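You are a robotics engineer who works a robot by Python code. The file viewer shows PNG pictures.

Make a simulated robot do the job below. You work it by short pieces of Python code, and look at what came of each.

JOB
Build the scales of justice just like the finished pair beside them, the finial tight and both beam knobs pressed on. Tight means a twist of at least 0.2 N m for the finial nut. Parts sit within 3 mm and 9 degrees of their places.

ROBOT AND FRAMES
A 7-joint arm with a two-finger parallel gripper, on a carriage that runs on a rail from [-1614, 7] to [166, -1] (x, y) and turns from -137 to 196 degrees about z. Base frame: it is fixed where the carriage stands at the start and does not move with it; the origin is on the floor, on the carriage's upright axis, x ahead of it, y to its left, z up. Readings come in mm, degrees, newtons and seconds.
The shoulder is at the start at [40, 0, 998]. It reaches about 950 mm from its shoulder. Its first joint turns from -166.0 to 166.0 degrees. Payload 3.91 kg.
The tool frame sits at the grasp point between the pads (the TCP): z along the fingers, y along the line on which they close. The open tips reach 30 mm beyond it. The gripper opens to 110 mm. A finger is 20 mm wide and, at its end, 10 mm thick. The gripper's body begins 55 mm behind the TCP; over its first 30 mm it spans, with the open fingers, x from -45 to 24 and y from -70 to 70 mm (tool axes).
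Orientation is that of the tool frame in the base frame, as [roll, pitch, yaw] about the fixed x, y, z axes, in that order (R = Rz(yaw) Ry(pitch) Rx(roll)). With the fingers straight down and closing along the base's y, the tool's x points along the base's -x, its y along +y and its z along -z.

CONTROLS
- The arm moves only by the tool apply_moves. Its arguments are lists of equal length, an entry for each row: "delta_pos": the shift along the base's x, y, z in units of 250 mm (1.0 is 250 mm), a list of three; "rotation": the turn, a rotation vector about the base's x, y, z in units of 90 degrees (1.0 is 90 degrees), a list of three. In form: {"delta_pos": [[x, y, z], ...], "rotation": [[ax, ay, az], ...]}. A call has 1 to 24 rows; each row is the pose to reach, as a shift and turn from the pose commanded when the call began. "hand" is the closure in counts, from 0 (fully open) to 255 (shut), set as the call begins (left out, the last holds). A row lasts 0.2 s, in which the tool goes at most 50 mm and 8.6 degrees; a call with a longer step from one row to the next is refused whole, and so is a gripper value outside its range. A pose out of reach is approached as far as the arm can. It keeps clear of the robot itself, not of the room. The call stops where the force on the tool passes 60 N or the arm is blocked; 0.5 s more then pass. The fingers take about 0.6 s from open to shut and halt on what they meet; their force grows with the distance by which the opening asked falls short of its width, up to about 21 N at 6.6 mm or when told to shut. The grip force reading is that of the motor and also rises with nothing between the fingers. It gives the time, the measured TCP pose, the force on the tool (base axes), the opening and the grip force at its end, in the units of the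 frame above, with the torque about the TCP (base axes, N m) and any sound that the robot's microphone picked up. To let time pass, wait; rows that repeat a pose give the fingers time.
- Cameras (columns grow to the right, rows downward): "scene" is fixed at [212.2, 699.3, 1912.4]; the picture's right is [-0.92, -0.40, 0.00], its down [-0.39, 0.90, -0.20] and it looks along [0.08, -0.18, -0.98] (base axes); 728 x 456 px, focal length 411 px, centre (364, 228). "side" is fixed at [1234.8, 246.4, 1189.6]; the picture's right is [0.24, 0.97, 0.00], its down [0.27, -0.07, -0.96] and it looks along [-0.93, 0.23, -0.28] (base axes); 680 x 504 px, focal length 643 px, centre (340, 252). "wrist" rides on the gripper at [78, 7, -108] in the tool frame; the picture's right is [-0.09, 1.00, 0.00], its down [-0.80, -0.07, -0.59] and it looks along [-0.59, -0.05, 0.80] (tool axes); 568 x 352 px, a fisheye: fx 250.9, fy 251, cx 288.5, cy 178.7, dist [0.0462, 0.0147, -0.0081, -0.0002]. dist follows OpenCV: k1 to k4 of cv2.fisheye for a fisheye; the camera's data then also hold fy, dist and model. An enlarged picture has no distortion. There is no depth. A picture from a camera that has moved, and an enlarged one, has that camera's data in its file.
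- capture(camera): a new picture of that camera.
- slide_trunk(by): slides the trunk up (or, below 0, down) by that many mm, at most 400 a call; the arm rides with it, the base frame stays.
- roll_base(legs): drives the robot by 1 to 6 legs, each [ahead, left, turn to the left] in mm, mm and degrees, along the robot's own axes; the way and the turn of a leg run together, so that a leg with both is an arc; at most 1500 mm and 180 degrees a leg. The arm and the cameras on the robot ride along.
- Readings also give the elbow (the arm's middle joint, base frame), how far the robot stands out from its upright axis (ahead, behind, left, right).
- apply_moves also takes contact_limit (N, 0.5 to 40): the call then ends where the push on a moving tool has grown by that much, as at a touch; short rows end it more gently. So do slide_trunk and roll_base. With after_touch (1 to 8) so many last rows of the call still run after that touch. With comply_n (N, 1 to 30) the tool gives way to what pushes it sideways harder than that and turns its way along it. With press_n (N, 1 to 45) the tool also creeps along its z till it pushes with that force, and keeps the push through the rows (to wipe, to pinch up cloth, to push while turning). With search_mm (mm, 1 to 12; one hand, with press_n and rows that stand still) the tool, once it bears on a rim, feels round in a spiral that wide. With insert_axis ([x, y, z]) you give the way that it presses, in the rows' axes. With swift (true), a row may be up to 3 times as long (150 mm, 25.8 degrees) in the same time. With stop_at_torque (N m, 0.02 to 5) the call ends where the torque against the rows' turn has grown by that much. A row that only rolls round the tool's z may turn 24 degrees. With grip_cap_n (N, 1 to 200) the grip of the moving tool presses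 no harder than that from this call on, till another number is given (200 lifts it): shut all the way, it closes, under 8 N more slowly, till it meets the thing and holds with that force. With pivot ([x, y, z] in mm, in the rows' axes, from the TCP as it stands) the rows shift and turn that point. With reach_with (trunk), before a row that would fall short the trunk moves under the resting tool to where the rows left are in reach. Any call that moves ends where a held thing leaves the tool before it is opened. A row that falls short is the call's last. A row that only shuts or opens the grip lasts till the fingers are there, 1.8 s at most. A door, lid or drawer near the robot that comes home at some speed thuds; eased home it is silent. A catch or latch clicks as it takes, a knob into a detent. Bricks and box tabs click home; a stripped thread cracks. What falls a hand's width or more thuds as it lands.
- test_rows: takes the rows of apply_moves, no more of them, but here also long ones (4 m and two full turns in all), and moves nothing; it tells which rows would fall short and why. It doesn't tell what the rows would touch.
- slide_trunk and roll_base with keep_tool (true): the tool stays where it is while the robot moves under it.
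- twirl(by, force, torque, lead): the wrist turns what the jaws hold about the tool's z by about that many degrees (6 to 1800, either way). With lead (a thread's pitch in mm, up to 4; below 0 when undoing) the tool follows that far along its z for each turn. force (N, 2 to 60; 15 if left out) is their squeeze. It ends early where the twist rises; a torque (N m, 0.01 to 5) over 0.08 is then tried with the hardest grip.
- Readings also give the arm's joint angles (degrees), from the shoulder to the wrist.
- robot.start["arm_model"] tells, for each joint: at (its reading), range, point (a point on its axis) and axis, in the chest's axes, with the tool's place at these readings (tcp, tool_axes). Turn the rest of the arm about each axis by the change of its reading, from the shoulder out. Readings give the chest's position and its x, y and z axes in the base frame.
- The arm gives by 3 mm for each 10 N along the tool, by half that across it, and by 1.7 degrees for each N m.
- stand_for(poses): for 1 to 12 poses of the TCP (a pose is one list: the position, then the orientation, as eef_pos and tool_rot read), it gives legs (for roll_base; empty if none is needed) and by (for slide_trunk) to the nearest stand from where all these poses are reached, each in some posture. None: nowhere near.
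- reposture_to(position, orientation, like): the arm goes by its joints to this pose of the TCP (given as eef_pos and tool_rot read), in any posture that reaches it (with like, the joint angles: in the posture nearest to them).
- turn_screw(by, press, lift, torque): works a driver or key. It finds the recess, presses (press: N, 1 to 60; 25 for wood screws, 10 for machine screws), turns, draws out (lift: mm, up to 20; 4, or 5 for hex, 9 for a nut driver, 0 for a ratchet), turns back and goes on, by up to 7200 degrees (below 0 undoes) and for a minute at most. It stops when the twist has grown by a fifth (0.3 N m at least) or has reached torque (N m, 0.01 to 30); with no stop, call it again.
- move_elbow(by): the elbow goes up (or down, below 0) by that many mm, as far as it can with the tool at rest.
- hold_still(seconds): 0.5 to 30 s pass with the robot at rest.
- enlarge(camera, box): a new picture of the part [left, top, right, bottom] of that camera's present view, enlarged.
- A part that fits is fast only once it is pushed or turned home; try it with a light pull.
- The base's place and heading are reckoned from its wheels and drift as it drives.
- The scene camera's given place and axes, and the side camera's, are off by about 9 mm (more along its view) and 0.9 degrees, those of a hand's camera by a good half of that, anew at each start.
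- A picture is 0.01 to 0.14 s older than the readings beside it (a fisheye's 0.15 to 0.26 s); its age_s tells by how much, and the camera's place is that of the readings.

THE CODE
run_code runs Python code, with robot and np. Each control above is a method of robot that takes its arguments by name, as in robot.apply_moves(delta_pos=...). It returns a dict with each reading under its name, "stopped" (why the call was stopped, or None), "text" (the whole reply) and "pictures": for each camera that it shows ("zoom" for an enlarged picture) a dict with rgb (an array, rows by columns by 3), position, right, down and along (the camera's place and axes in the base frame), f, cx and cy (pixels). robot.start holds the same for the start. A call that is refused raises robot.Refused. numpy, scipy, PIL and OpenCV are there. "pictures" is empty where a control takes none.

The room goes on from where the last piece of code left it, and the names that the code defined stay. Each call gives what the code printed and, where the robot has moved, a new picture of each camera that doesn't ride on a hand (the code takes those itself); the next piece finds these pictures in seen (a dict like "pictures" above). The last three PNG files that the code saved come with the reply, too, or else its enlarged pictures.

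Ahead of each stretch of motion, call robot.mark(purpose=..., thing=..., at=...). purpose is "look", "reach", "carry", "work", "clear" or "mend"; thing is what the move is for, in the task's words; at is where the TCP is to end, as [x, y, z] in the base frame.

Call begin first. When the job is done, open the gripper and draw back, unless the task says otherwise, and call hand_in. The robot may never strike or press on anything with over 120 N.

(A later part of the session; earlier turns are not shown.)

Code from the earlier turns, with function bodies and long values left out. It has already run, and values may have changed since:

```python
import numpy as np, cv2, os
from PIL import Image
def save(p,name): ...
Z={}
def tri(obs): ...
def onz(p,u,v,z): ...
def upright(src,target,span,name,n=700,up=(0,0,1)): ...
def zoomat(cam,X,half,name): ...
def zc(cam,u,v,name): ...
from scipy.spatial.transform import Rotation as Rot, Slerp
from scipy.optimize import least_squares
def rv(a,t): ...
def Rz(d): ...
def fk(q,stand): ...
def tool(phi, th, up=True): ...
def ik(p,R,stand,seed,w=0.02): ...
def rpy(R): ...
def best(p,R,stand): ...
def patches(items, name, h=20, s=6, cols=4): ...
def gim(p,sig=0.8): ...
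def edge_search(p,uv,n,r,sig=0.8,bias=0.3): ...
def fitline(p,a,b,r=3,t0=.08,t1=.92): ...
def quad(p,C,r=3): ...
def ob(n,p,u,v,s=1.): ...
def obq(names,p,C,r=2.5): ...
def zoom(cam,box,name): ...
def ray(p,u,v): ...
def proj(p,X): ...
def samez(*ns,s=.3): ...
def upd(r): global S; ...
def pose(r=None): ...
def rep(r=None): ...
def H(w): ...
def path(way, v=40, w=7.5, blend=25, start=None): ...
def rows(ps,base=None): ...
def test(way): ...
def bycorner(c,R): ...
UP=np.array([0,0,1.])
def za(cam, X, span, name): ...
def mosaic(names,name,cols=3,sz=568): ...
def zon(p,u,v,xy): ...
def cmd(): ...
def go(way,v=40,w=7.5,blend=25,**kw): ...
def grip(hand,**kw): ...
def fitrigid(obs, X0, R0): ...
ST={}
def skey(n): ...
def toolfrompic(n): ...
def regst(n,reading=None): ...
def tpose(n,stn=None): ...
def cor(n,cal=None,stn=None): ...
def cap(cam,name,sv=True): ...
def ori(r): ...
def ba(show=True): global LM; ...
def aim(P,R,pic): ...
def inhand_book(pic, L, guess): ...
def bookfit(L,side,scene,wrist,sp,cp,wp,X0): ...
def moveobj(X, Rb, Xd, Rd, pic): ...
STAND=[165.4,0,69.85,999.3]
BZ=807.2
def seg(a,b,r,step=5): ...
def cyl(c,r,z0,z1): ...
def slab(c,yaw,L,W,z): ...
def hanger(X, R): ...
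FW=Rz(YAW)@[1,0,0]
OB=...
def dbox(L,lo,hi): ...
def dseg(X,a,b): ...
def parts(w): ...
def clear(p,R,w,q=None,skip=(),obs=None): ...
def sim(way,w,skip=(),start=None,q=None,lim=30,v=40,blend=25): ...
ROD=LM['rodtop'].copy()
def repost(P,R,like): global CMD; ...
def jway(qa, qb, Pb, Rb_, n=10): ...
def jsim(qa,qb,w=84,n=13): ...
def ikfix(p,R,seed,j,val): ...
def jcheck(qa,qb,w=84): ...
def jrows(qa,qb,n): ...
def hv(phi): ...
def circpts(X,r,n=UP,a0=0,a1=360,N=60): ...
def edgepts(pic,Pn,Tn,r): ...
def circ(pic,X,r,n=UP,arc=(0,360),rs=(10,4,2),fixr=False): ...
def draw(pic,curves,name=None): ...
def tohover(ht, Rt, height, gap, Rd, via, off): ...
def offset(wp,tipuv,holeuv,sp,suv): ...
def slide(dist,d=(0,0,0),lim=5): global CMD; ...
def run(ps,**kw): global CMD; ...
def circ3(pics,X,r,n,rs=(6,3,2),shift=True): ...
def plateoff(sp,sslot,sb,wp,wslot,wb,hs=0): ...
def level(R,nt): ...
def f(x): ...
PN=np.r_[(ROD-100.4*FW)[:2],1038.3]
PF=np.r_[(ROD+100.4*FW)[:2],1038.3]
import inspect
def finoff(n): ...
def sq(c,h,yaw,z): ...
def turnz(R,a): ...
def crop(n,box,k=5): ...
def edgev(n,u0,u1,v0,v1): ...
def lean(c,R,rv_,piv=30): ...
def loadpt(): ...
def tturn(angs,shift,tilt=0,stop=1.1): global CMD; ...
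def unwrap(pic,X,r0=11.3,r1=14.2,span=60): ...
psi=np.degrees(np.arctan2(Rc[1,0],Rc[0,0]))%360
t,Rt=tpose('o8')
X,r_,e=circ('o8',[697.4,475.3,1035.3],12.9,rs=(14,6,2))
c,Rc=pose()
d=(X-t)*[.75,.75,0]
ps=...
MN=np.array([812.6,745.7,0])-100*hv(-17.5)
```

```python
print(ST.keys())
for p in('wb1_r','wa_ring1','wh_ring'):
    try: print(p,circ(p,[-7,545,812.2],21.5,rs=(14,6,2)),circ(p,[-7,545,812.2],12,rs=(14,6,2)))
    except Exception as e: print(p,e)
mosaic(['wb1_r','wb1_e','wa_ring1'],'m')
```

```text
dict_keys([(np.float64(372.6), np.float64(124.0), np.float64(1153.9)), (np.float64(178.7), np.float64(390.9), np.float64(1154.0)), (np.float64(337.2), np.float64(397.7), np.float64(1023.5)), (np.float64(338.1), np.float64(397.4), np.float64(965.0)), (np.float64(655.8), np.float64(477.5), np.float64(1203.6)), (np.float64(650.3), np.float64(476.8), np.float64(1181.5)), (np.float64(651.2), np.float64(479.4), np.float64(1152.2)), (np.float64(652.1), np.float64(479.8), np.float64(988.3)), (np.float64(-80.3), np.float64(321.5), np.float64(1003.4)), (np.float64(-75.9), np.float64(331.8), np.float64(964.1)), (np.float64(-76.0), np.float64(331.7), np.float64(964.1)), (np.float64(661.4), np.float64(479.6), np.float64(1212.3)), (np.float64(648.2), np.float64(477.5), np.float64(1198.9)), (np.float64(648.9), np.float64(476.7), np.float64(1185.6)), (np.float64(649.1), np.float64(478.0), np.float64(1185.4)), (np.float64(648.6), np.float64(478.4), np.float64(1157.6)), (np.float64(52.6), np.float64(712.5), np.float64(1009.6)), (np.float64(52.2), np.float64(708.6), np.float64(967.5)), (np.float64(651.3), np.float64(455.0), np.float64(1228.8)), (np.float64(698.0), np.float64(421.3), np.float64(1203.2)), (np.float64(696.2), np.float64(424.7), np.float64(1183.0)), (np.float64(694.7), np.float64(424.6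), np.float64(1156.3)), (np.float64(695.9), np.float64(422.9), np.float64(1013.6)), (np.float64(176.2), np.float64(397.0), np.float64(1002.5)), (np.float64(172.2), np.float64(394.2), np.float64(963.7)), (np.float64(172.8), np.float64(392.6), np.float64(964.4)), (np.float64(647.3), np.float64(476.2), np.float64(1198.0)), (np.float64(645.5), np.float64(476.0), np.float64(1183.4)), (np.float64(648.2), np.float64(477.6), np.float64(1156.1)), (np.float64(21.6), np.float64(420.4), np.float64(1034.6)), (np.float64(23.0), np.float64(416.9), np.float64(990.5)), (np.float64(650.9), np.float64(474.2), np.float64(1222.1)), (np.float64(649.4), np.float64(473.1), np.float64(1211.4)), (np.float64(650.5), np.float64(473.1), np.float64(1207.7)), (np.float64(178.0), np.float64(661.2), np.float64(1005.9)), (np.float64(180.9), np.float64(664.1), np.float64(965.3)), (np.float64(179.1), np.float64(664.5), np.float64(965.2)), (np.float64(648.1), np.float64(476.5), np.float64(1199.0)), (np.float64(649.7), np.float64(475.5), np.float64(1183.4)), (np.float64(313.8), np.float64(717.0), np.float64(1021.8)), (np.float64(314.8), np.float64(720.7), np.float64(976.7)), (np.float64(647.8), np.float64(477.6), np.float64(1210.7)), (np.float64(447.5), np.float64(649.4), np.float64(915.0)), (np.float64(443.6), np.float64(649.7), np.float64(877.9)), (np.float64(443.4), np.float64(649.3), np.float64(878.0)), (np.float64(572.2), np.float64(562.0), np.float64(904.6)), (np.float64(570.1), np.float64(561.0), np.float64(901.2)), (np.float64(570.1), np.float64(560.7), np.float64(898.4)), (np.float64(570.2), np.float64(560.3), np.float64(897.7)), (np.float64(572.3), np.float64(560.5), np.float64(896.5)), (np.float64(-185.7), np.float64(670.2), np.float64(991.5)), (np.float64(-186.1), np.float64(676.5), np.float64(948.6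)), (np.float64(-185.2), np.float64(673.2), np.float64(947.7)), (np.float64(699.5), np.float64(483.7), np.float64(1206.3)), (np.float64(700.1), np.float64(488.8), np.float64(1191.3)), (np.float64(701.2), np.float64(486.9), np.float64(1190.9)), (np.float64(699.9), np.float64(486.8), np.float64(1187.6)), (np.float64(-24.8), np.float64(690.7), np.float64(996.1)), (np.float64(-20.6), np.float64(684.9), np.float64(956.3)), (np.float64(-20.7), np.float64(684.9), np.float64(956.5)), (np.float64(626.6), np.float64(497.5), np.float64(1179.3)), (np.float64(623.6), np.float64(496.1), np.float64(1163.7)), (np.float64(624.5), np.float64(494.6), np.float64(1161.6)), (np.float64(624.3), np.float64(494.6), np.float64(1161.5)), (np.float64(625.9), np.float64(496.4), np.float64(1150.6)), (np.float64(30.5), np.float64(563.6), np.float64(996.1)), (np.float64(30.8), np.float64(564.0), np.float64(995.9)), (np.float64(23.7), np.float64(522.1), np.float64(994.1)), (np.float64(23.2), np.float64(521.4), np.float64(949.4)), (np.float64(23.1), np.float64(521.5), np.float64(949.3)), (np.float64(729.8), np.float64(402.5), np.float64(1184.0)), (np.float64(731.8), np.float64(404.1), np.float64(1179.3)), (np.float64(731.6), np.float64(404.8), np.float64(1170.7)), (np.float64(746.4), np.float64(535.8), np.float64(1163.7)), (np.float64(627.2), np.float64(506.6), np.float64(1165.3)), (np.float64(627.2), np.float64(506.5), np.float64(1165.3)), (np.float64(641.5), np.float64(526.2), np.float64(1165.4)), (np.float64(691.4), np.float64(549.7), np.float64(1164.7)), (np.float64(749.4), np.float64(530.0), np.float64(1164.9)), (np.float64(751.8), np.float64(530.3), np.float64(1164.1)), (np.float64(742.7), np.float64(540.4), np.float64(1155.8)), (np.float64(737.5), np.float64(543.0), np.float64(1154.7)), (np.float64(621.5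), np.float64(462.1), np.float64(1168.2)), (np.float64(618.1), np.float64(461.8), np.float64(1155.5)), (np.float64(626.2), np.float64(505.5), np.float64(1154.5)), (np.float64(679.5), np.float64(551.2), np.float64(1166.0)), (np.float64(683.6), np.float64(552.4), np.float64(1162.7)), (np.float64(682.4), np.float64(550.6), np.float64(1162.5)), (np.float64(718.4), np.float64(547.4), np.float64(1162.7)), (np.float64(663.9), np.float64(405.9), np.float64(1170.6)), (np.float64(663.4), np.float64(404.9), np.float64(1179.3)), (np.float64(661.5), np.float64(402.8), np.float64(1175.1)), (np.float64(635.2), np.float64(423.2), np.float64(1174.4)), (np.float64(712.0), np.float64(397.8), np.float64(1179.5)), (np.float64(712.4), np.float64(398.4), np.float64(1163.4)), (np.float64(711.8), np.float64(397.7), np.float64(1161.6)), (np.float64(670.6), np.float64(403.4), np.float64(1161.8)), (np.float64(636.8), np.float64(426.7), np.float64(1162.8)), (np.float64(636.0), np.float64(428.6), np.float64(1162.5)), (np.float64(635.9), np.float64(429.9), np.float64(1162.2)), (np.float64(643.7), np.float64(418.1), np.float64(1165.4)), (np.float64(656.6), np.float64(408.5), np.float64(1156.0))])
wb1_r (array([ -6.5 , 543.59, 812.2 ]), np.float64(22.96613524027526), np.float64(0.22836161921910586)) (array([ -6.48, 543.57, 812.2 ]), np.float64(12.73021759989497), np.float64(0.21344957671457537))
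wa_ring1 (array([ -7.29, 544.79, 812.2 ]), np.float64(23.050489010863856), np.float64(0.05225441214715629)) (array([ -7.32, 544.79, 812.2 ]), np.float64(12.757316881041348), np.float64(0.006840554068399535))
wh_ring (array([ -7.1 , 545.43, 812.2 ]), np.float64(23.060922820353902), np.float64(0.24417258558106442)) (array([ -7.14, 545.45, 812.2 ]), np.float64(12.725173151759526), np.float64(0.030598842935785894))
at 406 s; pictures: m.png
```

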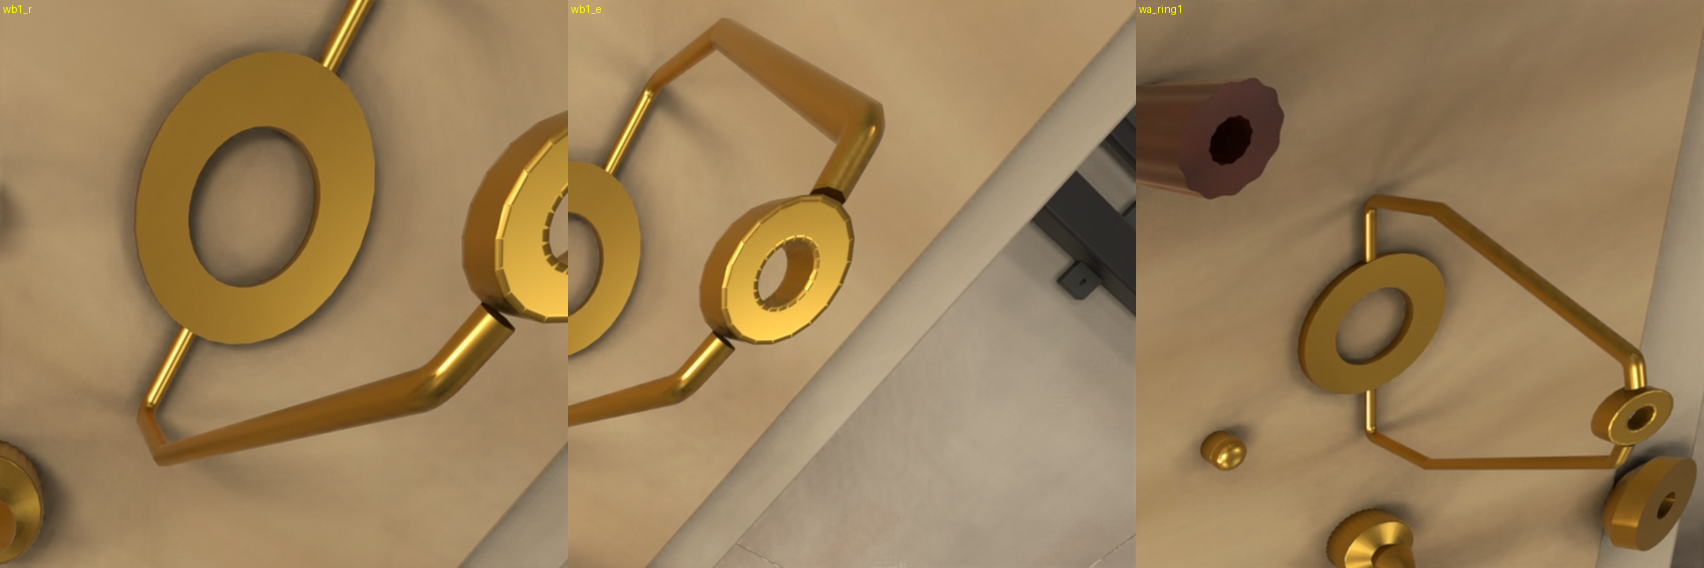

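```python
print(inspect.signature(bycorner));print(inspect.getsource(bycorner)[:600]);print(parts(20))
H1=np.array([-7.2,544.9,BZ])
for p in('wb1_e','wa_eye1'):
    for zz in (923.5,925):
        print(p,zz,circ(p,[-7.2,544.9,zz],7.3,rs=(14,6,2)),circ(p,[-7.2,544.9,zz],2.9,rs=(14,6,2)))
pts={'top':(340,22),'topL':(314,22),'topR':(366,20),'eyebot':(341,48),'sL':(291,41),'sR':(388,36),'kL':(193,316),'kR':(486,300),'bL':(196,431),'bR':(484,413),'stubL':(313,35),'stubR':(368,33)}
for k,(u,v) in pts.items():
    o,d=ray('h1d',u,v);X=o+d*(H1[0]-o[0])/d[0];print(k,X-H1)
print(tri([('wb1_e',650-568,91),('h1d',196,431)]),tri([('wb1_r',148,408),('h1d',484,413)]))
print(tri([('wb1_e',720-568,33),('h1d',193,316)]),tri([('wb1_r',162,455),('h1d',486,300)]))
print(tri([('wb1_e',868-568,118),('h1d',291,41)]),tri([('wb1_r',428,392),('h1d',388,36)]))
print('pan',circ3(['p1s','p1d'],[204,801,825.5],29.7,UP),circ('p2s',[-51,779.4,825.5],29.7,rs=(10,4,2)),circ('p2s',[-51,779.4,825.5],27.7,rs=(4,2)))
```

```text
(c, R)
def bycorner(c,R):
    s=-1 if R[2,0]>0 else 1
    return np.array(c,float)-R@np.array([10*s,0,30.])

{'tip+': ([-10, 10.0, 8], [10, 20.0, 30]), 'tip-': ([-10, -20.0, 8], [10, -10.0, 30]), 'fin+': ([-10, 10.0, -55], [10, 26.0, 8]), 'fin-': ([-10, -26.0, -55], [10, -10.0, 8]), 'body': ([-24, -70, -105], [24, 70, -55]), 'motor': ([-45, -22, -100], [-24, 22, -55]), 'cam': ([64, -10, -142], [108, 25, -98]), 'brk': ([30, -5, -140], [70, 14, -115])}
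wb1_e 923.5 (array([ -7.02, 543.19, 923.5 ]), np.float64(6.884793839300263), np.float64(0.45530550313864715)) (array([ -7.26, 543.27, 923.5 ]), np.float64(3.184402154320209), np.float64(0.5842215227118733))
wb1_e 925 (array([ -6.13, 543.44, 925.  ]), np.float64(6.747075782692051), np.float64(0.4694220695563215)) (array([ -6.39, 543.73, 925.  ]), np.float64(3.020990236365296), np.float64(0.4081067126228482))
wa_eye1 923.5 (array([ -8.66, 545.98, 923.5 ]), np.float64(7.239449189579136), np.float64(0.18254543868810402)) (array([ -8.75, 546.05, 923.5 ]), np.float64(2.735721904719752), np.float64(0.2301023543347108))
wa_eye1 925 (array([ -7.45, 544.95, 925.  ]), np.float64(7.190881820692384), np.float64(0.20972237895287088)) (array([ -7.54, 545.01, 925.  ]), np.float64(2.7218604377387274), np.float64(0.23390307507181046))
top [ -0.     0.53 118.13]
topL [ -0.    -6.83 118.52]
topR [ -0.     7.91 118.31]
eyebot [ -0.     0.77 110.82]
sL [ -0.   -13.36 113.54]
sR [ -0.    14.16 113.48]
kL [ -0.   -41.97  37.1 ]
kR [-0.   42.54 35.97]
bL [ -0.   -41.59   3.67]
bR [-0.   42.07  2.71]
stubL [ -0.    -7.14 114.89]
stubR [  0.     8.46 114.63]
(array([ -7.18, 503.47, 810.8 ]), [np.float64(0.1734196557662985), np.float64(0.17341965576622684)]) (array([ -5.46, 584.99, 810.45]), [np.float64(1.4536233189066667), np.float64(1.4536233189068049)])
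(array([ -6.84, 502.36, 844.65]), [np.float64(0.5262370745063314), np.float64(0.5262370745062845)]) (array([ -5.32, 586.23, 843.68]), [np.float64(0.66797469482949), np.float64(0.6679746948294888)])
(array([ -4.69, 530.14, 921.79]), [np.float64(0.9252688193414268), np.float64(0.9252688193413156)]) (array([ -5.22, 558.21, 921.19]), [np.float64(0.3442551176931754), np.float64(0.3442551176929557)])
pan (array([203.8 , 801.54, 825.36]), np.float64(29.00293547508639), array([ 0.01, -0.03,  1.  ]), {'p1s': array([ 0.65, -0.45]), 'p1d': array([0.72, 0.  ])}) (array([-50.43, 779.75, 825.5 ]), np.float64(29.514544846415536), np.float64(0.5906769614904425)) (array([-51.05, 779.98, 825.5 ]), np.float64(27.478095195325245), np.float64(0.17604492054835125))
at 406 s; pictures: none, as the robot has not moved
```

```python
def yawof(p,u,v,s=1):
    X=onz(p,u,v,1037.6);o,d=ray(p,u,v)
    # pin lies 100.2 mm from the axis
    ts=np.linspace(300,700,8001);P=o+ts[:,None]*d;rr=np.abs(np.linalg.norm(P[:,:2]-ROD[:2],axis=1)-100.2)+1e3*((P[:,:2]-ROD[:2])@FW[:2]*s<0)
    P=P[rr.argmin()];return round(np.degrees(np.arctan2(*((P-ROD)*s)[[1,0]])),2),P
print('released before',yawof('e5',593,428),'now',yawof('g1',329,253),'bound',yawof('f11',877-680,254))
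Image.fromarray(Z['e1']['rgb']).save('d1.png')
def hangerpts(X,R):
    k=np.array([[0,7.5,115],[0,13.8,113.5],[0,42,36.5],[0,42,3],[0,23,2.8]]);o=[]
    for s in(1,-1):
        for a,b in zip(k[:-1],k[1:]):
            n=max(2,int(np.linalg.norm(b-a)/3));o+=[np.r_[(a+(b-a)*t_)*[1,s,1],1.7] for t_ in np.linspace(0,1,n)]
    for a in np.radians(np.arange(0,360,12)): o+=[[20.5*np.cos(a),20.5*np.sin(a),2.5,2.5],[4.2*np.cos(a),4.2*np.sin(a),115,3]]
    o=np.array(o);o[:,:3]=X+o[:,:3]@R.T;return o
OB['h1']=hangerpts(H1,Rz(-1))
OB['fin']=np.array([[*ROD[:2],z_,r_] for z_,r_ in((1029,13),(1046,7),(1055,3))])
PAN2=np.array([-50.9,779.9,825.4])
Rp=tool(90,45,False);Cg=PAN2+[-28.4,0,-4.7];Pg=bycorner(Cg,Rp);c,Rc=pose()
way=[(c+[0,0,4],turnz(Rc,-2)),(c+[0,0,30],turnz(Rc,-2)),(np.array([610,440,1092.]),tool(250,0)),(np.array([250,600,1060.]),tool(85,25,False)),(Pg+[20,-25,110],Rp),(Pg+[0,-10,40],Rp),(Pg+[0,-5,24],Rp)]
q=sim(way,100,lim=40);q=sim(way+[(Pg,Rp)],12,lim=40)
Ph=Pg+(H1-PAN2)*[1,1,0]+[0,0,1]
w2=[(Pg+[0,0,24],Rp),(Pg+[-18,-60,30],Rp),(Ph+[-62,30,26],Rp),(Ph+[-55,0,22],Rp),(Ph+[-5,0,14],Rp),(Ph+[0,0,9],Rp),(Ph,Rp)]
q2=sim(w2,2,start=(Pg,Rp),q=q,lim=40,skip=('pan2',),blend=15)
```

```text
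released before (np.float64(-10.1), array([ 796.76,  455.98, 1038.08])) now (np.float64(-11.09), array([ 796.43,  454.28, 1038.21])) bound (np.float64(-16.56), array([ 794.17,  444.98, 1038.18]))
26 rows; ik err 0.0 margin 22 jump 14 q [-53.79  53.06 -16.26  74.88 -28.92  14.2   54.17] {'rod': (30.1, 'tip-', 2), 'pan2': (18.7, 'tip-', 25), 'cap': (33.5, 'tip-', 0), 'beam': (2.2, 'tip-', 0), 'fin': (23.7, 'tip-', 2)}
27 rows; ik err 0.0 margin 22 jump 14 q [-54.01  56.   -17.22  73.59 -28.79  12.65  55.28] {'rod': (-0.2, 'tip-', 0), 'pan2': (5.0, 'tip+', 26), 'short': (26.3, 'tip+', 0), 'cap': (12.3, 'tip+', 0), 'beam': (-1.0, 'tip+', 0), 'fin': (-8.2, 'tip-', 0)}
10 rows; ik err 0.0 margin 22 jump 8 q [-95.89  44.92 -53.42 124.99 -22.7  -13.74  67.63] {'h1': (7.6, 'motor', 9)}
at 406 s; pictures: d1.png
```

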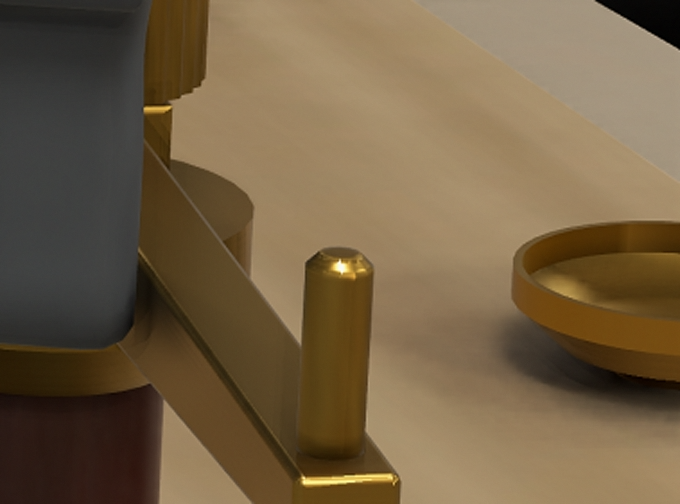

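```python
def show(name,P,R,w=10,skip=(),q0=None):
    best=[]
    al=np.degrees(np.arctan2(*(P-R[:,2]*205-[165,0,0])[[1,0]]))-69.85
    for j5,j6 in((0,50),(60,50),(-60,50),(0,-30)):
        for j7 in(-120,0,120):
            q,e=ik(P,R,STAND,np.array([-al,40,0,80,j5,j6,j7],float),w=.05)
            if e<.5: best.append((abs(q[2])+abs(q[4])*.3,q))
    if not best: print(name,'unreachable');return
    best.sort(key=lambda a:a[0]);q=best[0][1]
    print(name,np.round(q),{n:(round(float(d)),k) for n,(d,k) in clear(P,R,w,q,skip).items() if d<25})
def pinch(C,phi,th,up,side,depth=4.7):
    R=tool(phi,th,up);return bycorner(np.array(C)+side*28.4*hv(phi+90)-[0,0,depth],R),R
PANH=H1+[0,0,19.2]
for phi,th,up in((150,40,True),(130,40,True),(90,45,False),(140,45,False),(60,45,False)):
    show(f'pan2 {phi} {th} {up}',*pinch(PAN2,phi,th,up,1),12,('pan2',))
for phi,th,up,sd in((270,40,True,1),(270,35,True,-1),(90,45,False,1),(90,50,False,1)):
    show(f'panH {phi} {th} {up}',*pinch(PANH,phi,th,up,sd),12,('pan2',))
for phi,th,up in((180,30,True),(180,40,True),(160,35,True)):
    R=tool(phi,th,up);show(f'w1 {phi} {th}',np.array([239,610,BZ+25])-R[:,2]*24,R,24,('w1',));show(f'wH {phi} {th}',H1+[0,0,32]-R[:,2]*24,R,20,('w1',))
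for th in(20,25,30):
    R=tool(89,th,False);show(f'eye {th}',H1+[0,0,115]-R[:,2]*25,R,14,('h1',));R=tool(79.35,th,False);show(f'far {th}',PF+[0,0,8]-R[:,2]*25,R,14)
```

```text
pan2 150 40 True [-31.  56.  -0.  68.  51.  39.  95.] {}
pan2 130 40 True [-26.  54.  15.  75.  21.  18. 132.] {}
pan2 90 45 False [-49.  55.  -8.  74. -48.  15.  70.] {}
pan2 140 45 False [-34.  54.  -5.  76.  71.  31. -94.] {}
pan2 60 45 False [-52.  67.  -9.  50. -42.  47.  85.] {}
panH 270 40 True [-33.  58.   2.  63.   7.  97.  13.] {'k2': (15, 'tip-'), 'h1': (4, 'fin+')}
panH 270 35 True [-38.  57.   2.  63.   9.  93.  17.] {'h1': (2, 'body')}
panH 90 45 False [-48.  31.   4. 125.  57. -28. -31.] {'h1': (4, 'fin-')}
panH 90 50 False [-47.  32.   7. 127.  50. -36. -24.] {'h1': (4, 'fin-')}
w1 180 30 [-3. 46.  1. 84. 32. 63. 55.] {}
wH 180 30 [-28.  35.  -0. 104.  45.  45.  65.] {'h1': (6, 'fin+')}
w1 180 40 [ 3. 50.  6. 82. 36. 68. 51.] {}
wH 180 40 [-19.  38.   7. 105.  52.  47.  54.] {'h1': (8, 'fin+')}
w1 160 35 [ 1. 42.  3. 94. 44. 52. 61.] {}
wH 160 35 [-24.  32.   4. 114.  62.  32.  64.] {'h1': (2, 'fin-')}
eye 20 [-44.  21.  -0. 110. -15.  32.  36.] {}
far 20 [ 43.  58.  12.  23.   4.  85. -47.] {'beam': (5, 'tip-')}
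eye 25 [-43.  19.   2. 113. -25.  27.  46.] {}
far 25 [ 42.  52.   1.  36.  19.  76. -53.] {'beam': (5, 'tip-')}
eye 30 [-44.  18.   2. 117. -38.  22.  60.] {}
far 30 [ 43.  48.   2.  45.  24.  69. -57.] {'beam': (5, 'tip-')}
at 406 s; pictures: none, as the robot has not moved
```

```python
Pg,Rp=pinch(PAN2,150,40,True,-1);c,Rc=pose()
way=[(c+[0,0,4],turnz(Rc,-2)),(c+[0,0,30],turnz(Rc,-2)),(np.array([620,445,1090.]),tool(235,0)),(np.array([400,520,1070.]),tool(200,15)),(Pg+[110,-90,130],tool(155,37)),(Pg+[8,-5,45],Rp),(Pg+[0,0,22],Rp)]
q=sim(way[:3],100,lim=30);q=sim(way+[(Pg,Rp)],100,lim=40)
Ph,Rh=pinch(PANH,270,40,True,-1)
w2=[(Pg+[0,0,30],Rp),(Pg+[-35,-60,50],tool(190,40)),(Ph+[-65,90,45],tool(245,40)),(Ph+[-60,5,22],Rh),(Ph+[-5,0,14],Rh),(Ph+[0,0,9],Rh),(Ph,Rh)]
q2=sim(w2,2,start=(Pg,Rp),q=q,lim=40,skip=('pan2',),blend=15)
test(way)
```

```text
5 rows; ik err 0.0 margin 22 jump 13 q [ 24.6   32.98  -4.38  63.49   2.39  83.6  -13.69] {'beam': (0.9, 'tip-', 0), 'fin': (26.6, 'tip-', 2)}
25 rows; ik err 0.0 margin 23 jump 14 q [-27.16  64.74   1.21  50.64  42.88  46.66 101.99] {'rod': (35.8, 'tip-', 1), 'pan2': (-1.5, 'tip-', 24), 'cap': (33.5, 'tip-', 0), 'beam': (2.2, 'tip-', 0), 'fin': (30.0, 'tip-', 1)}
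21 rows; ik err 14.1 margin 0 jump 14 q [-31.61  62.1   14.66  57.46   1.55  98.81  22.57] {'h1': (8.1, 'body', 20)}
every row is in reach
at 406 s; pictures: scene, side
```

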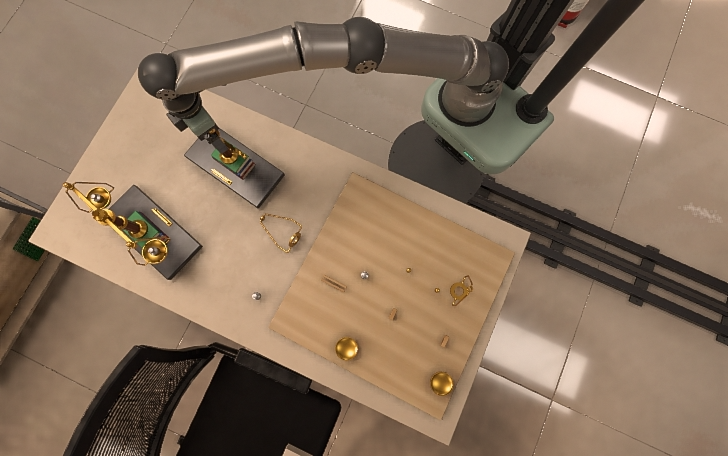

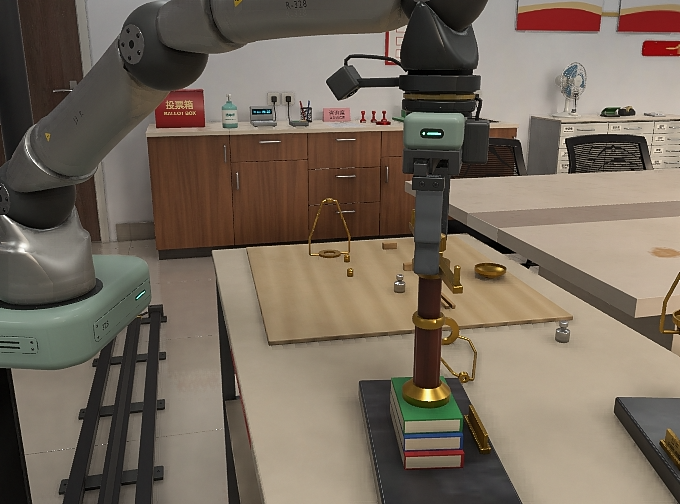

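```python
Pg,Rp=pinch(PAN2,150,42,True,-1);c,Rc=pose()
robot.mark(purpose='clear',thing='beam',at=[660,455,1088])
go([(c+[0,0,3],turnz(Rc,-2.5)),(c+[0,0,30],turnz(Rc,-2.5)),(np.array([655,452,1088.]),tool(238,0))],v=30,blend=10)
way=[(np.array([420,510,1070.]),tool(205,13)),(Pg+[110,-90,130],tool(155,38)),(Pg+[8,-5,45],Rp),(Pg+[0,0,22],Rp)]
q=sim(way,13,lim=25)
robot.mark(purpose='reach',thing='pan',at=Pg.tolist())
go(way,v=44,hand=H(13))
za('wrist',PAN2,110,'pa');za('side',PAN2+[0,10,10],120,'pas');za('side',PF,50,'g6');za('side',PN,50,'g7')
mosaic(['pas','g6','g7'],'m',sz=680)
t,Rt=tpose('pa');print(t,cmd()[0],circ('pa',PAN2,29.4,rs=(10,4,2)),circ('pa',PAN2,27.4,rs=(6,3,2)))
```

```text
t 407.1 pos [ 653.8  455.8 1088.1] rot [ 180.     0.2 -121.5] F [ 0.8 -1.  -0.8] T [0.01, -0.03, 0.01] w 99.3 ff 0.0 q [ 26.8  39.6  -3.6  52.4   2.4  87.9 -18.3] stop None
    joints allow a turn about the tool's z of: [200.0, -170.0]
   err [-1.2  3.8  0.1] [ 0.17 -0.11  0.5 ]
23 rows; ik err 0.0 margin 28 jump 8 q [-26.42  62.58   1.92  52.23  44.55  46.74 100.62] {'pan2': (17.6, 'tip+', 22), 'beam': (17.5, 'tip+', 1)}
t 411.8 pos [-28.5 801.  875.9] rot [179.8 -41.7 150.5] F [ 0.6 -0.2 -0.1] T [0.0, 0.0, 0.0] w 13.0 ff 0.0 q [-26.8  63.2   1.7  50.3  43.4  47.7 102. ] stop None
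    joints allow a turn about the tool's z of: [70.0, -310.0]
   err [-2.75  2.83  4.21] [-0.02 -0.33  0.37]
[-29.44 800.63 875.34] [-25.75 798.17 871.69] (array([-50.89, 779.24, 825.4 ]), np.float64(30.04505994915664), np.float64(0.7922103815074026)) (array([-52.06, 779.77, 825.4 ]), np.float64(27.56642059832346), np.float64(0.3680394988642955))
at 412 s; pictures: scene, side, pas.png, g6.png, g7.png
```

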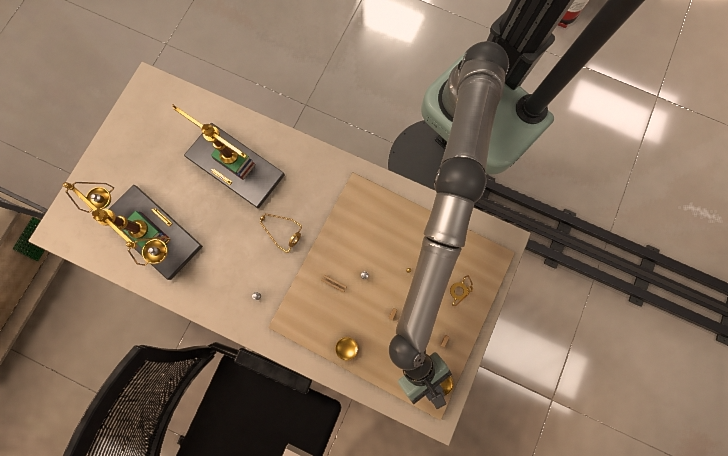

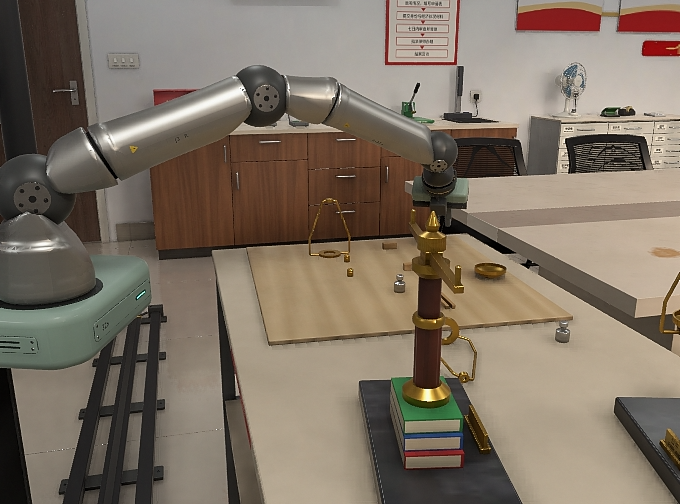

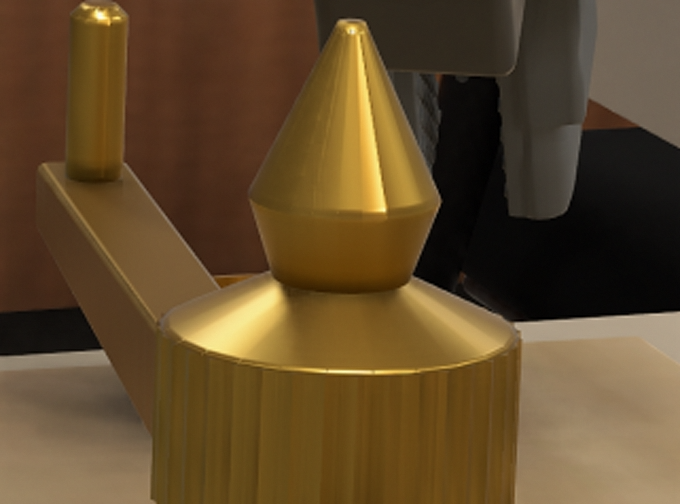

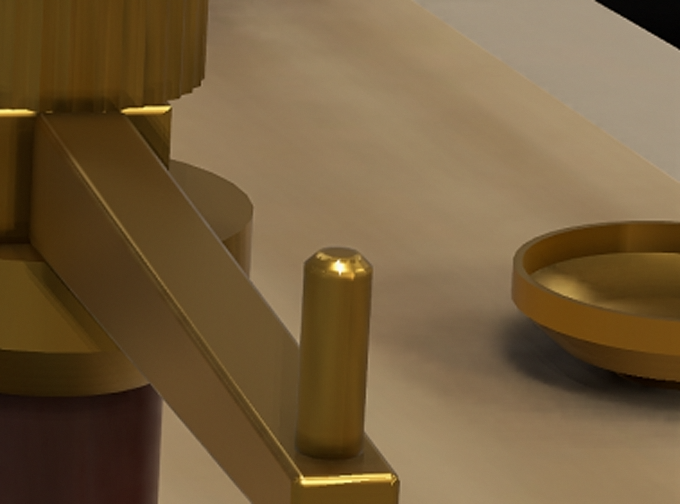

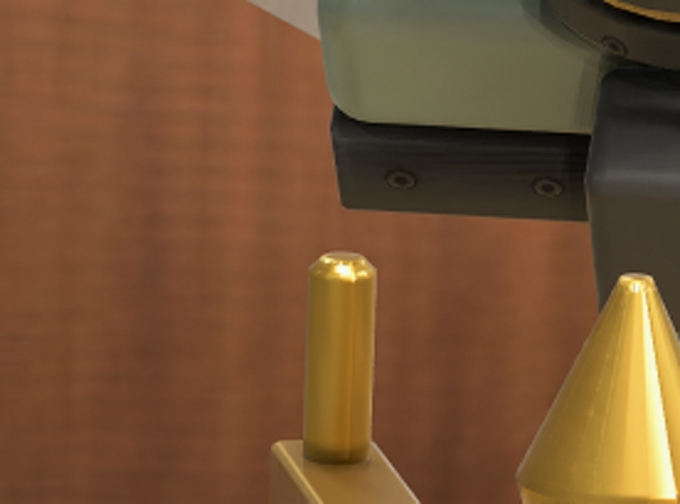

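```python
X,r_,e=circ('pa',[-52,779.8,825.4],27.5,rs=(6,3,2),arc=(90,330));print(X,r_,e)
X2,r2,e=circ('pa',X,29.5,rs=(4,2),arc=(90,330));print(X2,r2,e)
t,Rt=tpose('pa')
ft=np.array([[x,s*6.5,z_] for s in(1,-1) for x,z_ in [(a,30) for a in np.linspace(-10,10,11)]+[(10,b) for b in np.linspace(10,30,11)]])
draw('pa',[circpts(X,r_)[0],circpts(X2,r2)[0],t+ft@Rt.T],'d1')
za('scene',PAN2,130,'pac')
```

```text
[-52.   780.02 825.4 ] 27.807348724885582 0.4524345287825886
[-52.83 779.81 825.4 ] 28.950425139054673 0.5026169009399459
at 412 s; pictures: d1.png, pac.png
```

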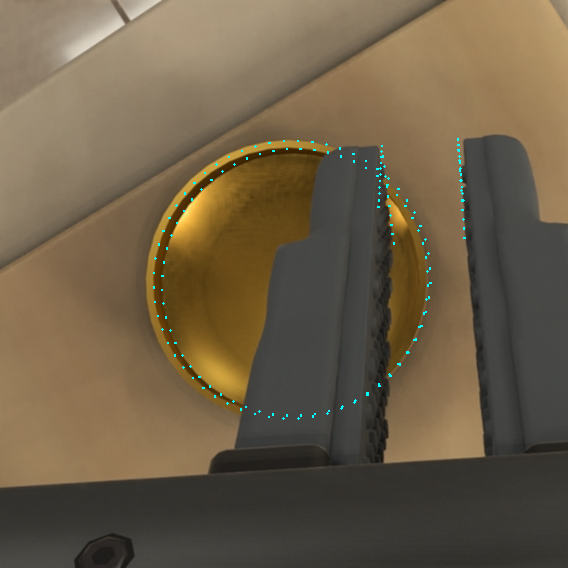

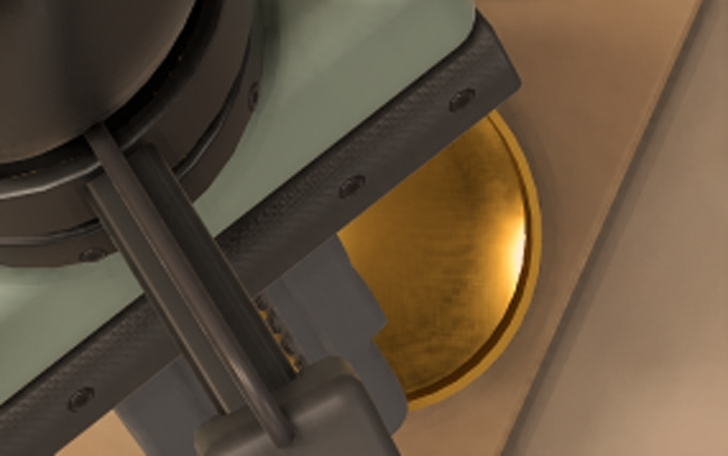

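```python
def c3pts(pic,uvs,z):
    P=np.array([onz(pic,u,v,z) for u,v in uvs]);A=np.c_[2*P[:,:2],np.ones(len(P))];s=np.linalg.lstsq(A,(P[:,:2]**2).sum(1),rcond=None)[0]
    return np.r_[s[:2],z],np.sqrt(s[2]+s[0]**2+s[1]**2)
X,r_=c3pts('pa',[(146,281),(290,140),(428,275),(240,411)],825.4);print(X,r_)
X,r_,e=circ('pa',X,r_,rs=(2,2));print(X,r_,e)
draw('pa',[circpts(X,r_)[0]],'d1')
Pg2,_=pinch(X,150,42,True,-1,depth=4.8)
P,R=aim(Pg2,Rp,'pa');print(Pg2,P,cmd()[0])
```

```text
[-53.48 778.99 825.4 ] 29.279865297489167
[-53.46 778.63 825.4 ] 29.304414859896923 0.1311635066802893
[-28.32 796.91 849.59] [-24.63 794.45 845.93] [-25.75 798.17 871.69]
at 412 s; pictures: d1.png
```

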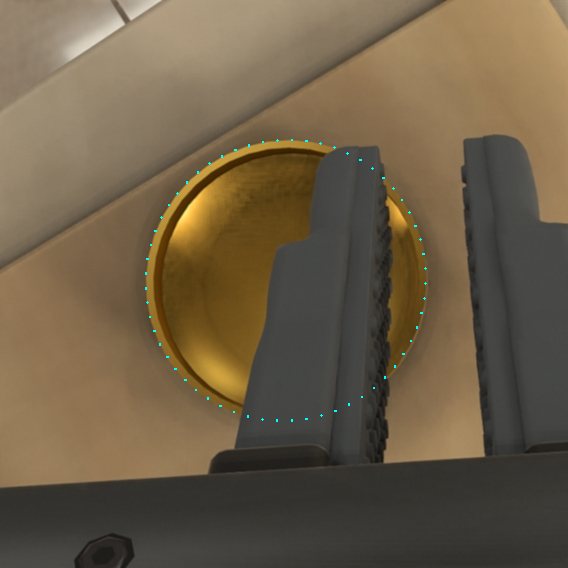

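```python
go([(P+[0,0,12],R),(P,R)],v=20)
za('wrist',X,100,'pb')
t,Rt=tpose('pb');Xb,rb,e=circ('pb',X,29.3,rs=(6,3,2),fixr=False);print(Xb,rb,e)
corner=t+Rt@[-10,0,30];print('corner rel',(corner-Xb)@np.stack([hv(60),hv(150),UP],1),'reading z',pose()[0][2],t[2])
draw('pb',[circpts(Xb,rb)[0]],'d1')
```

```text
t 412.8 pos [-27.7 794.7 848. ] rot [179.3 -42.  150.2] F [-0.6  0.2  0.4] T [0.0, 0.02, 0.02] w 13.0 ff 0.1 q [-26.   63.7   3.4  53.9  44.8  43.7  98.5] stop None
    joints allow a turn about the tool's z of: [80.0, -310.0]
   err [-3.07  0.25  2.07] [ 0.45 -0.56  0.05]
[-53.93 779.46 825.4 ] 29.30252889084181 0.5631939718404186
corner rel [27.04 -2.86 -6.12] reading z 848.0 848.2556239956239
at 413 s; pictures: scene, side, pb.png, d1.png
```

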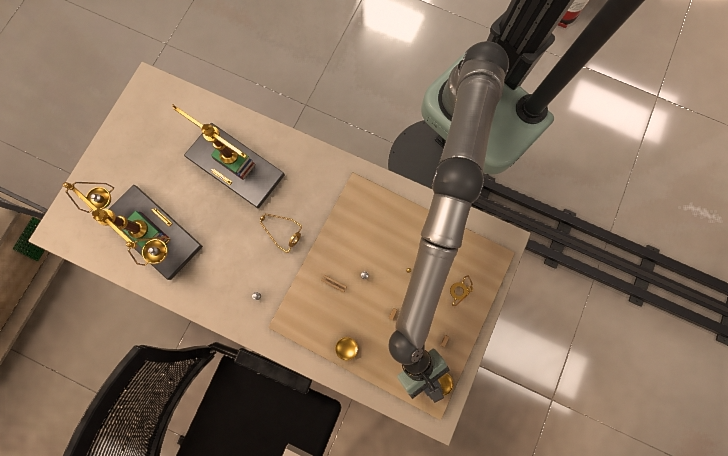

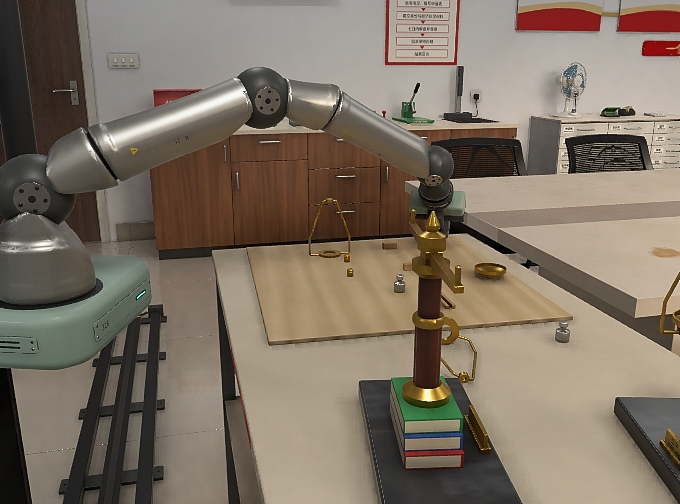

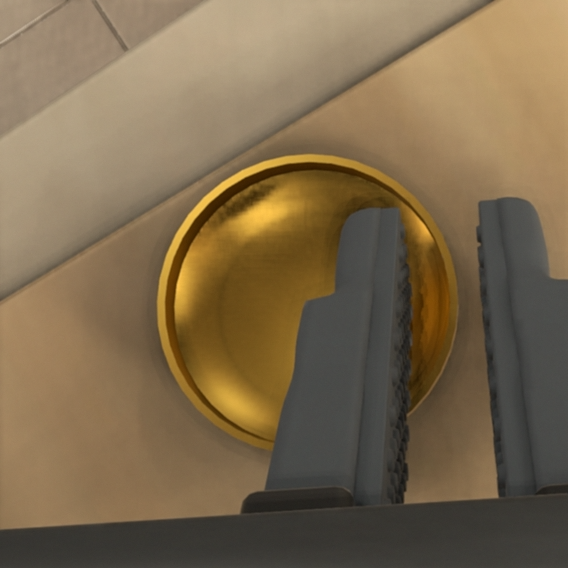

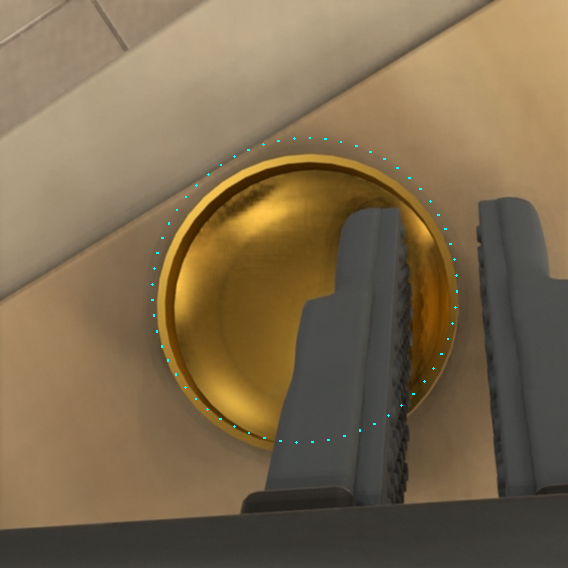

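```python
Xb,rb=c3pts('pb',[(157,305),(307,154),(458,305),(250,445)],825.4)
Xb,rb,e=circ('pb',Xb,rb,rs=(3,2,2));print(Xb,rb,e)
o=cor('pb')['position'];Xs=o+(Xb-o)*29.3/rb;print('scaled',Xs)
print('corner rel',(corner-Xs)@np.stack([hv(60),hv(150),UP],1))
draw('pb',[circpts(Xb,rb)[0]],'d1')
```

```text
[-51.48 778.37 825.4 ] 28.825369003415354 0.20977897990152955
scaled [-52.1  778.15 822.76]
corner rel [27.26 -0.62 -3.48]
at 413 s; pictures: d1.png
```

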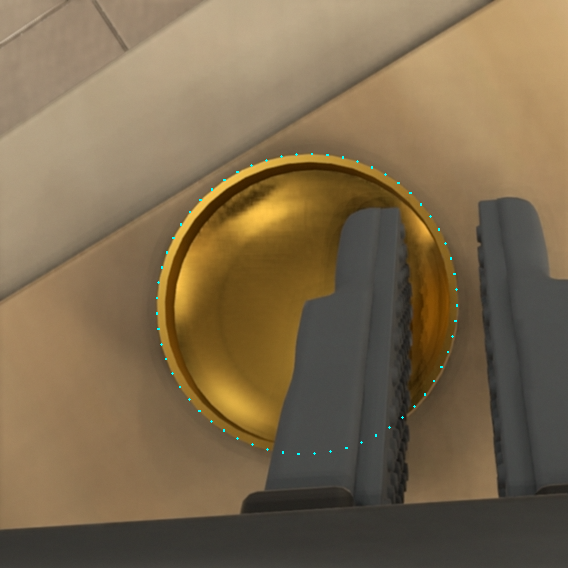

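```python
grip(255)
za('wrist',X,100,'pc')
Ph,Rh=pinch(PANH,270,42,True,-1)
c,Rc=cmd()
w2=[(c+[0,0,30],Rc),(c+[-45,-110,60],tool(172,42)),(Ph+[-75,50,55],tool(222,42)),(Ph+[-62,0,24],Rh),(Ph+[-8,0,15],Rh),(Ph+[0,0,11],Rh)]
q2=sim(w2,2,lim=40,skip=('pan2',),blend=15)
robot.mark(purpose='carry',thing='pan',at=Ph.tolist())
go([(c+[0,0,25],Rc)],v=15)
za('wrist',X+[0,0,25],100,'pd');mosaic(['pc','pd'],'m2',cols=2)
```

```text
t 413.3 pos [-24.7 795.  848.7] rot [179.3 -42.  150.2] F [ 1.1 -0.1  3. ] T [-0.05, 0.01, 0.02] w 4.6 ff 20.7 q [-25.9  63.7   3.4  53.8  44.8  43.9  98.5] stop None
    mean force: [0.19, -0.17, 1.72] | joints allow a turn about the tool's z of: [80.0, -310.0]
   err [-0.07  0.55  2.77] [ 0.45 -0.56  0.05]
20 rows; ik err 0.0 margin 9 jump 7 q [-31.9   62.77  14.25  54.94   2.53 102.47  22.6 ] {'h1': (10.1, 'fin-', 19)}
t 414.5 pos [-26.4 795.7 873.2] rot [179.5 -42.1 150.2] F [ 0.5 -0.1 -1.4] T [0.03, -0.01, 0.02] w 3.3 ff 21.3 q [-26.3  62.1   2.6  53.1  44.   45.8 100.5] stop None
    joints allow a turn about the tool's z of: [80.0, -310.0]
   err [-1.77  1.25  2.27] [ 0.38 -0.4   0.18]
at 414 s; pictures: scene, side, pc.png, pd.png, m2.png
```

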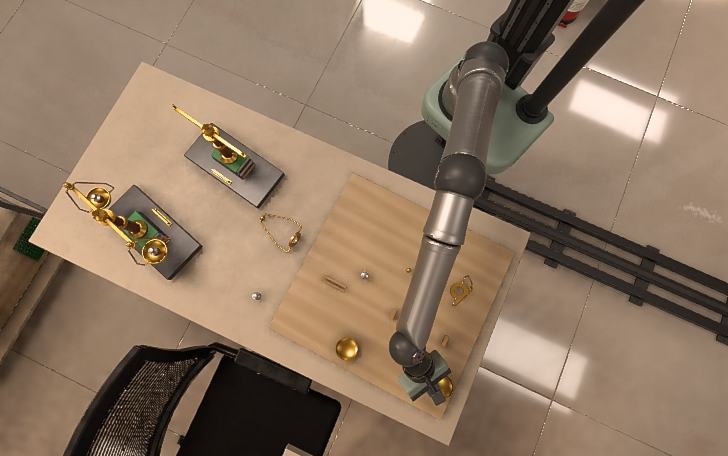

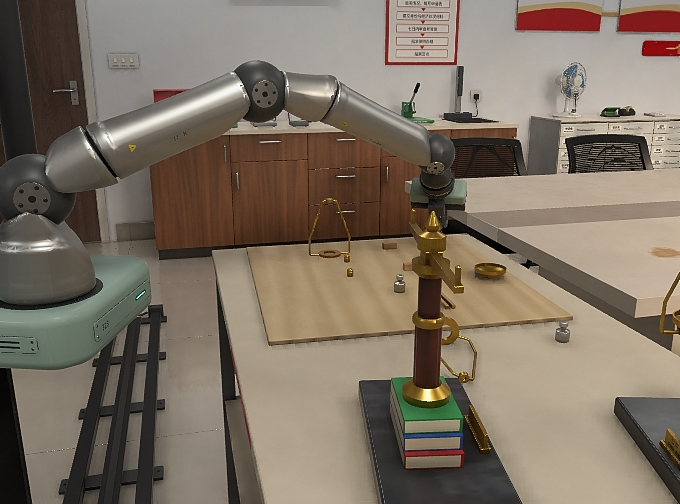

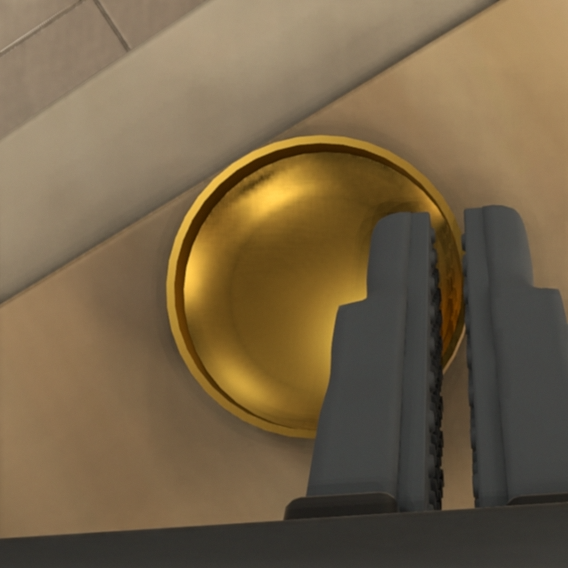

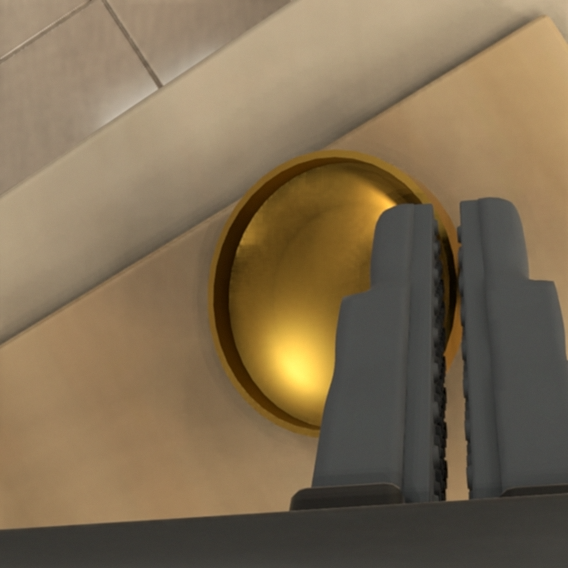

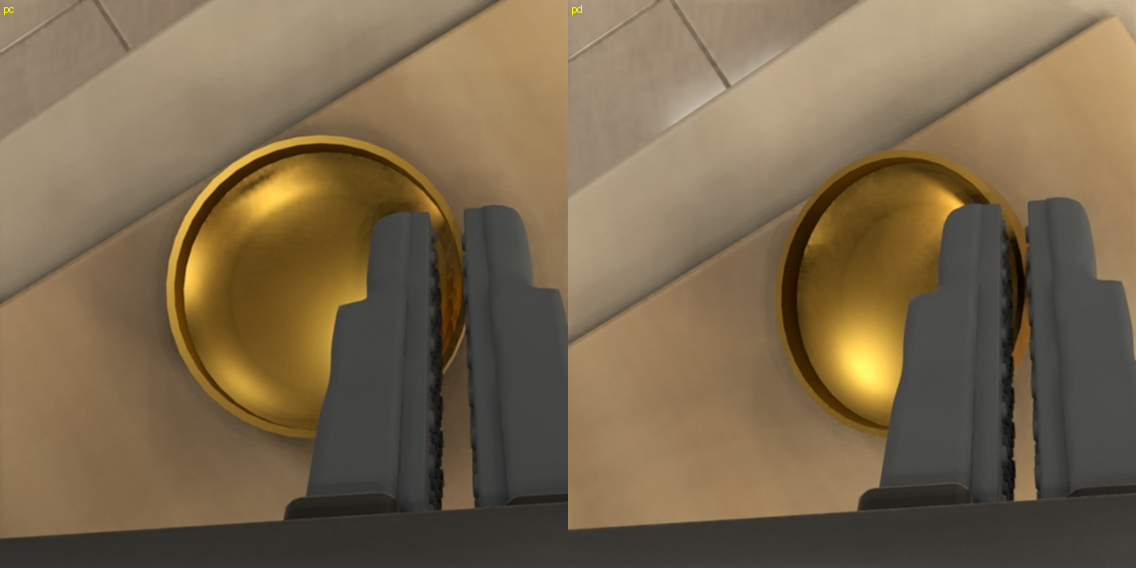

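```python
def fitpan(pic,uvs,X0,n0,r=29.0,rs=(3,2,2)):
    X0=np.array(X0,float);n0=np.array(n0,float)/np.linalg.norm(n0)
    def unp(x):
        n=Rot.from_rotvec(np.radians([x[3],x[4],0])).as_matrix()@n0;return X0+x[:3],n
    def f0(x):
        X,n=unp(x);o=[]
        for u,v in uvs:
            p,d=ray(pic,u,v);P=p+d*((X-p)@n)/(d@n);o.append(np.linalg.norm(P-X)-r)
        return np.r_[o,x[3:]*.002]
    x=least_squares(f0,np.zeros(5)).x
    for k in rs:
        X,n=unp(x);e,nn,m=edgepts(pic,*circpts(X,r,n,N=120),k)
        def f(x):
            X,n=unp(x);return ((proj(pic,circpts(X,r,n,N=120)[0])-e)*nn).sum(1)[m]
        s=least_squares(f,x,loss='cauchy',f_scale=.5);x=s.x
    X,n=unp(x);return X,n,np.median(np.abs(s.fun))
Xc,nc,e=fitpan('pc',[(166,285),(320,135),(225,168),(290,437),(420,180),(205,392),(463,330)],X,UP);print(Xc,nc,np.degrees(np.arccos(nc[2])),e)
Xd,nd,e=fitpan('pd',[(209,290),(335,150),(258,184),(305,433),(420,190),(240,385),(457,335)],X+[0,0,12],UP+.4*hv(240));print(Xd,nd,np.degrees(np.arccos(nd[2])),e)
for n_,X_,nn_ in(('pc',Xc,nc),('pd',Xd,nd)):
    draw(n_,[circpts(X_,29,nn_)[0],circpts(X_-6*nn_,27.2,nn_)[0]],n_+'x');Z[n_+'x']={'rgb':np.array(Image.open(n_+'x.png'))}
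    t,Rt=tpose(n_);print('corner in pan frame: radial, depth',np.linalg.norm(np.cross(t+Rt@[-10,0,30]-X_,nn_)),(t+Rt@[-10,0,30]-X_)@nn_)
za('side',Xd,150,'pds');za('wrist',Xd,100,'pe')
mosaic(['pcx','pdx','pe'],'m2')
```

```text
[-53.13 781.93 826.47] [-0.01 -0.01  1.  ] 0.6096515396790306 0.08827930705872242
[-52.62 781.78 840.02] [-0.08 -0.37  0.92] 22.530613315494566 0.36276310134233136
corner in pan frame: radial, depth 26.143005431452156 -6.583782022448506
corner in pan frame: radial, depth 25.80753065744116 -4.704379703891652
at 414 s; pictures: pds.png, pe.png, m2.png
```

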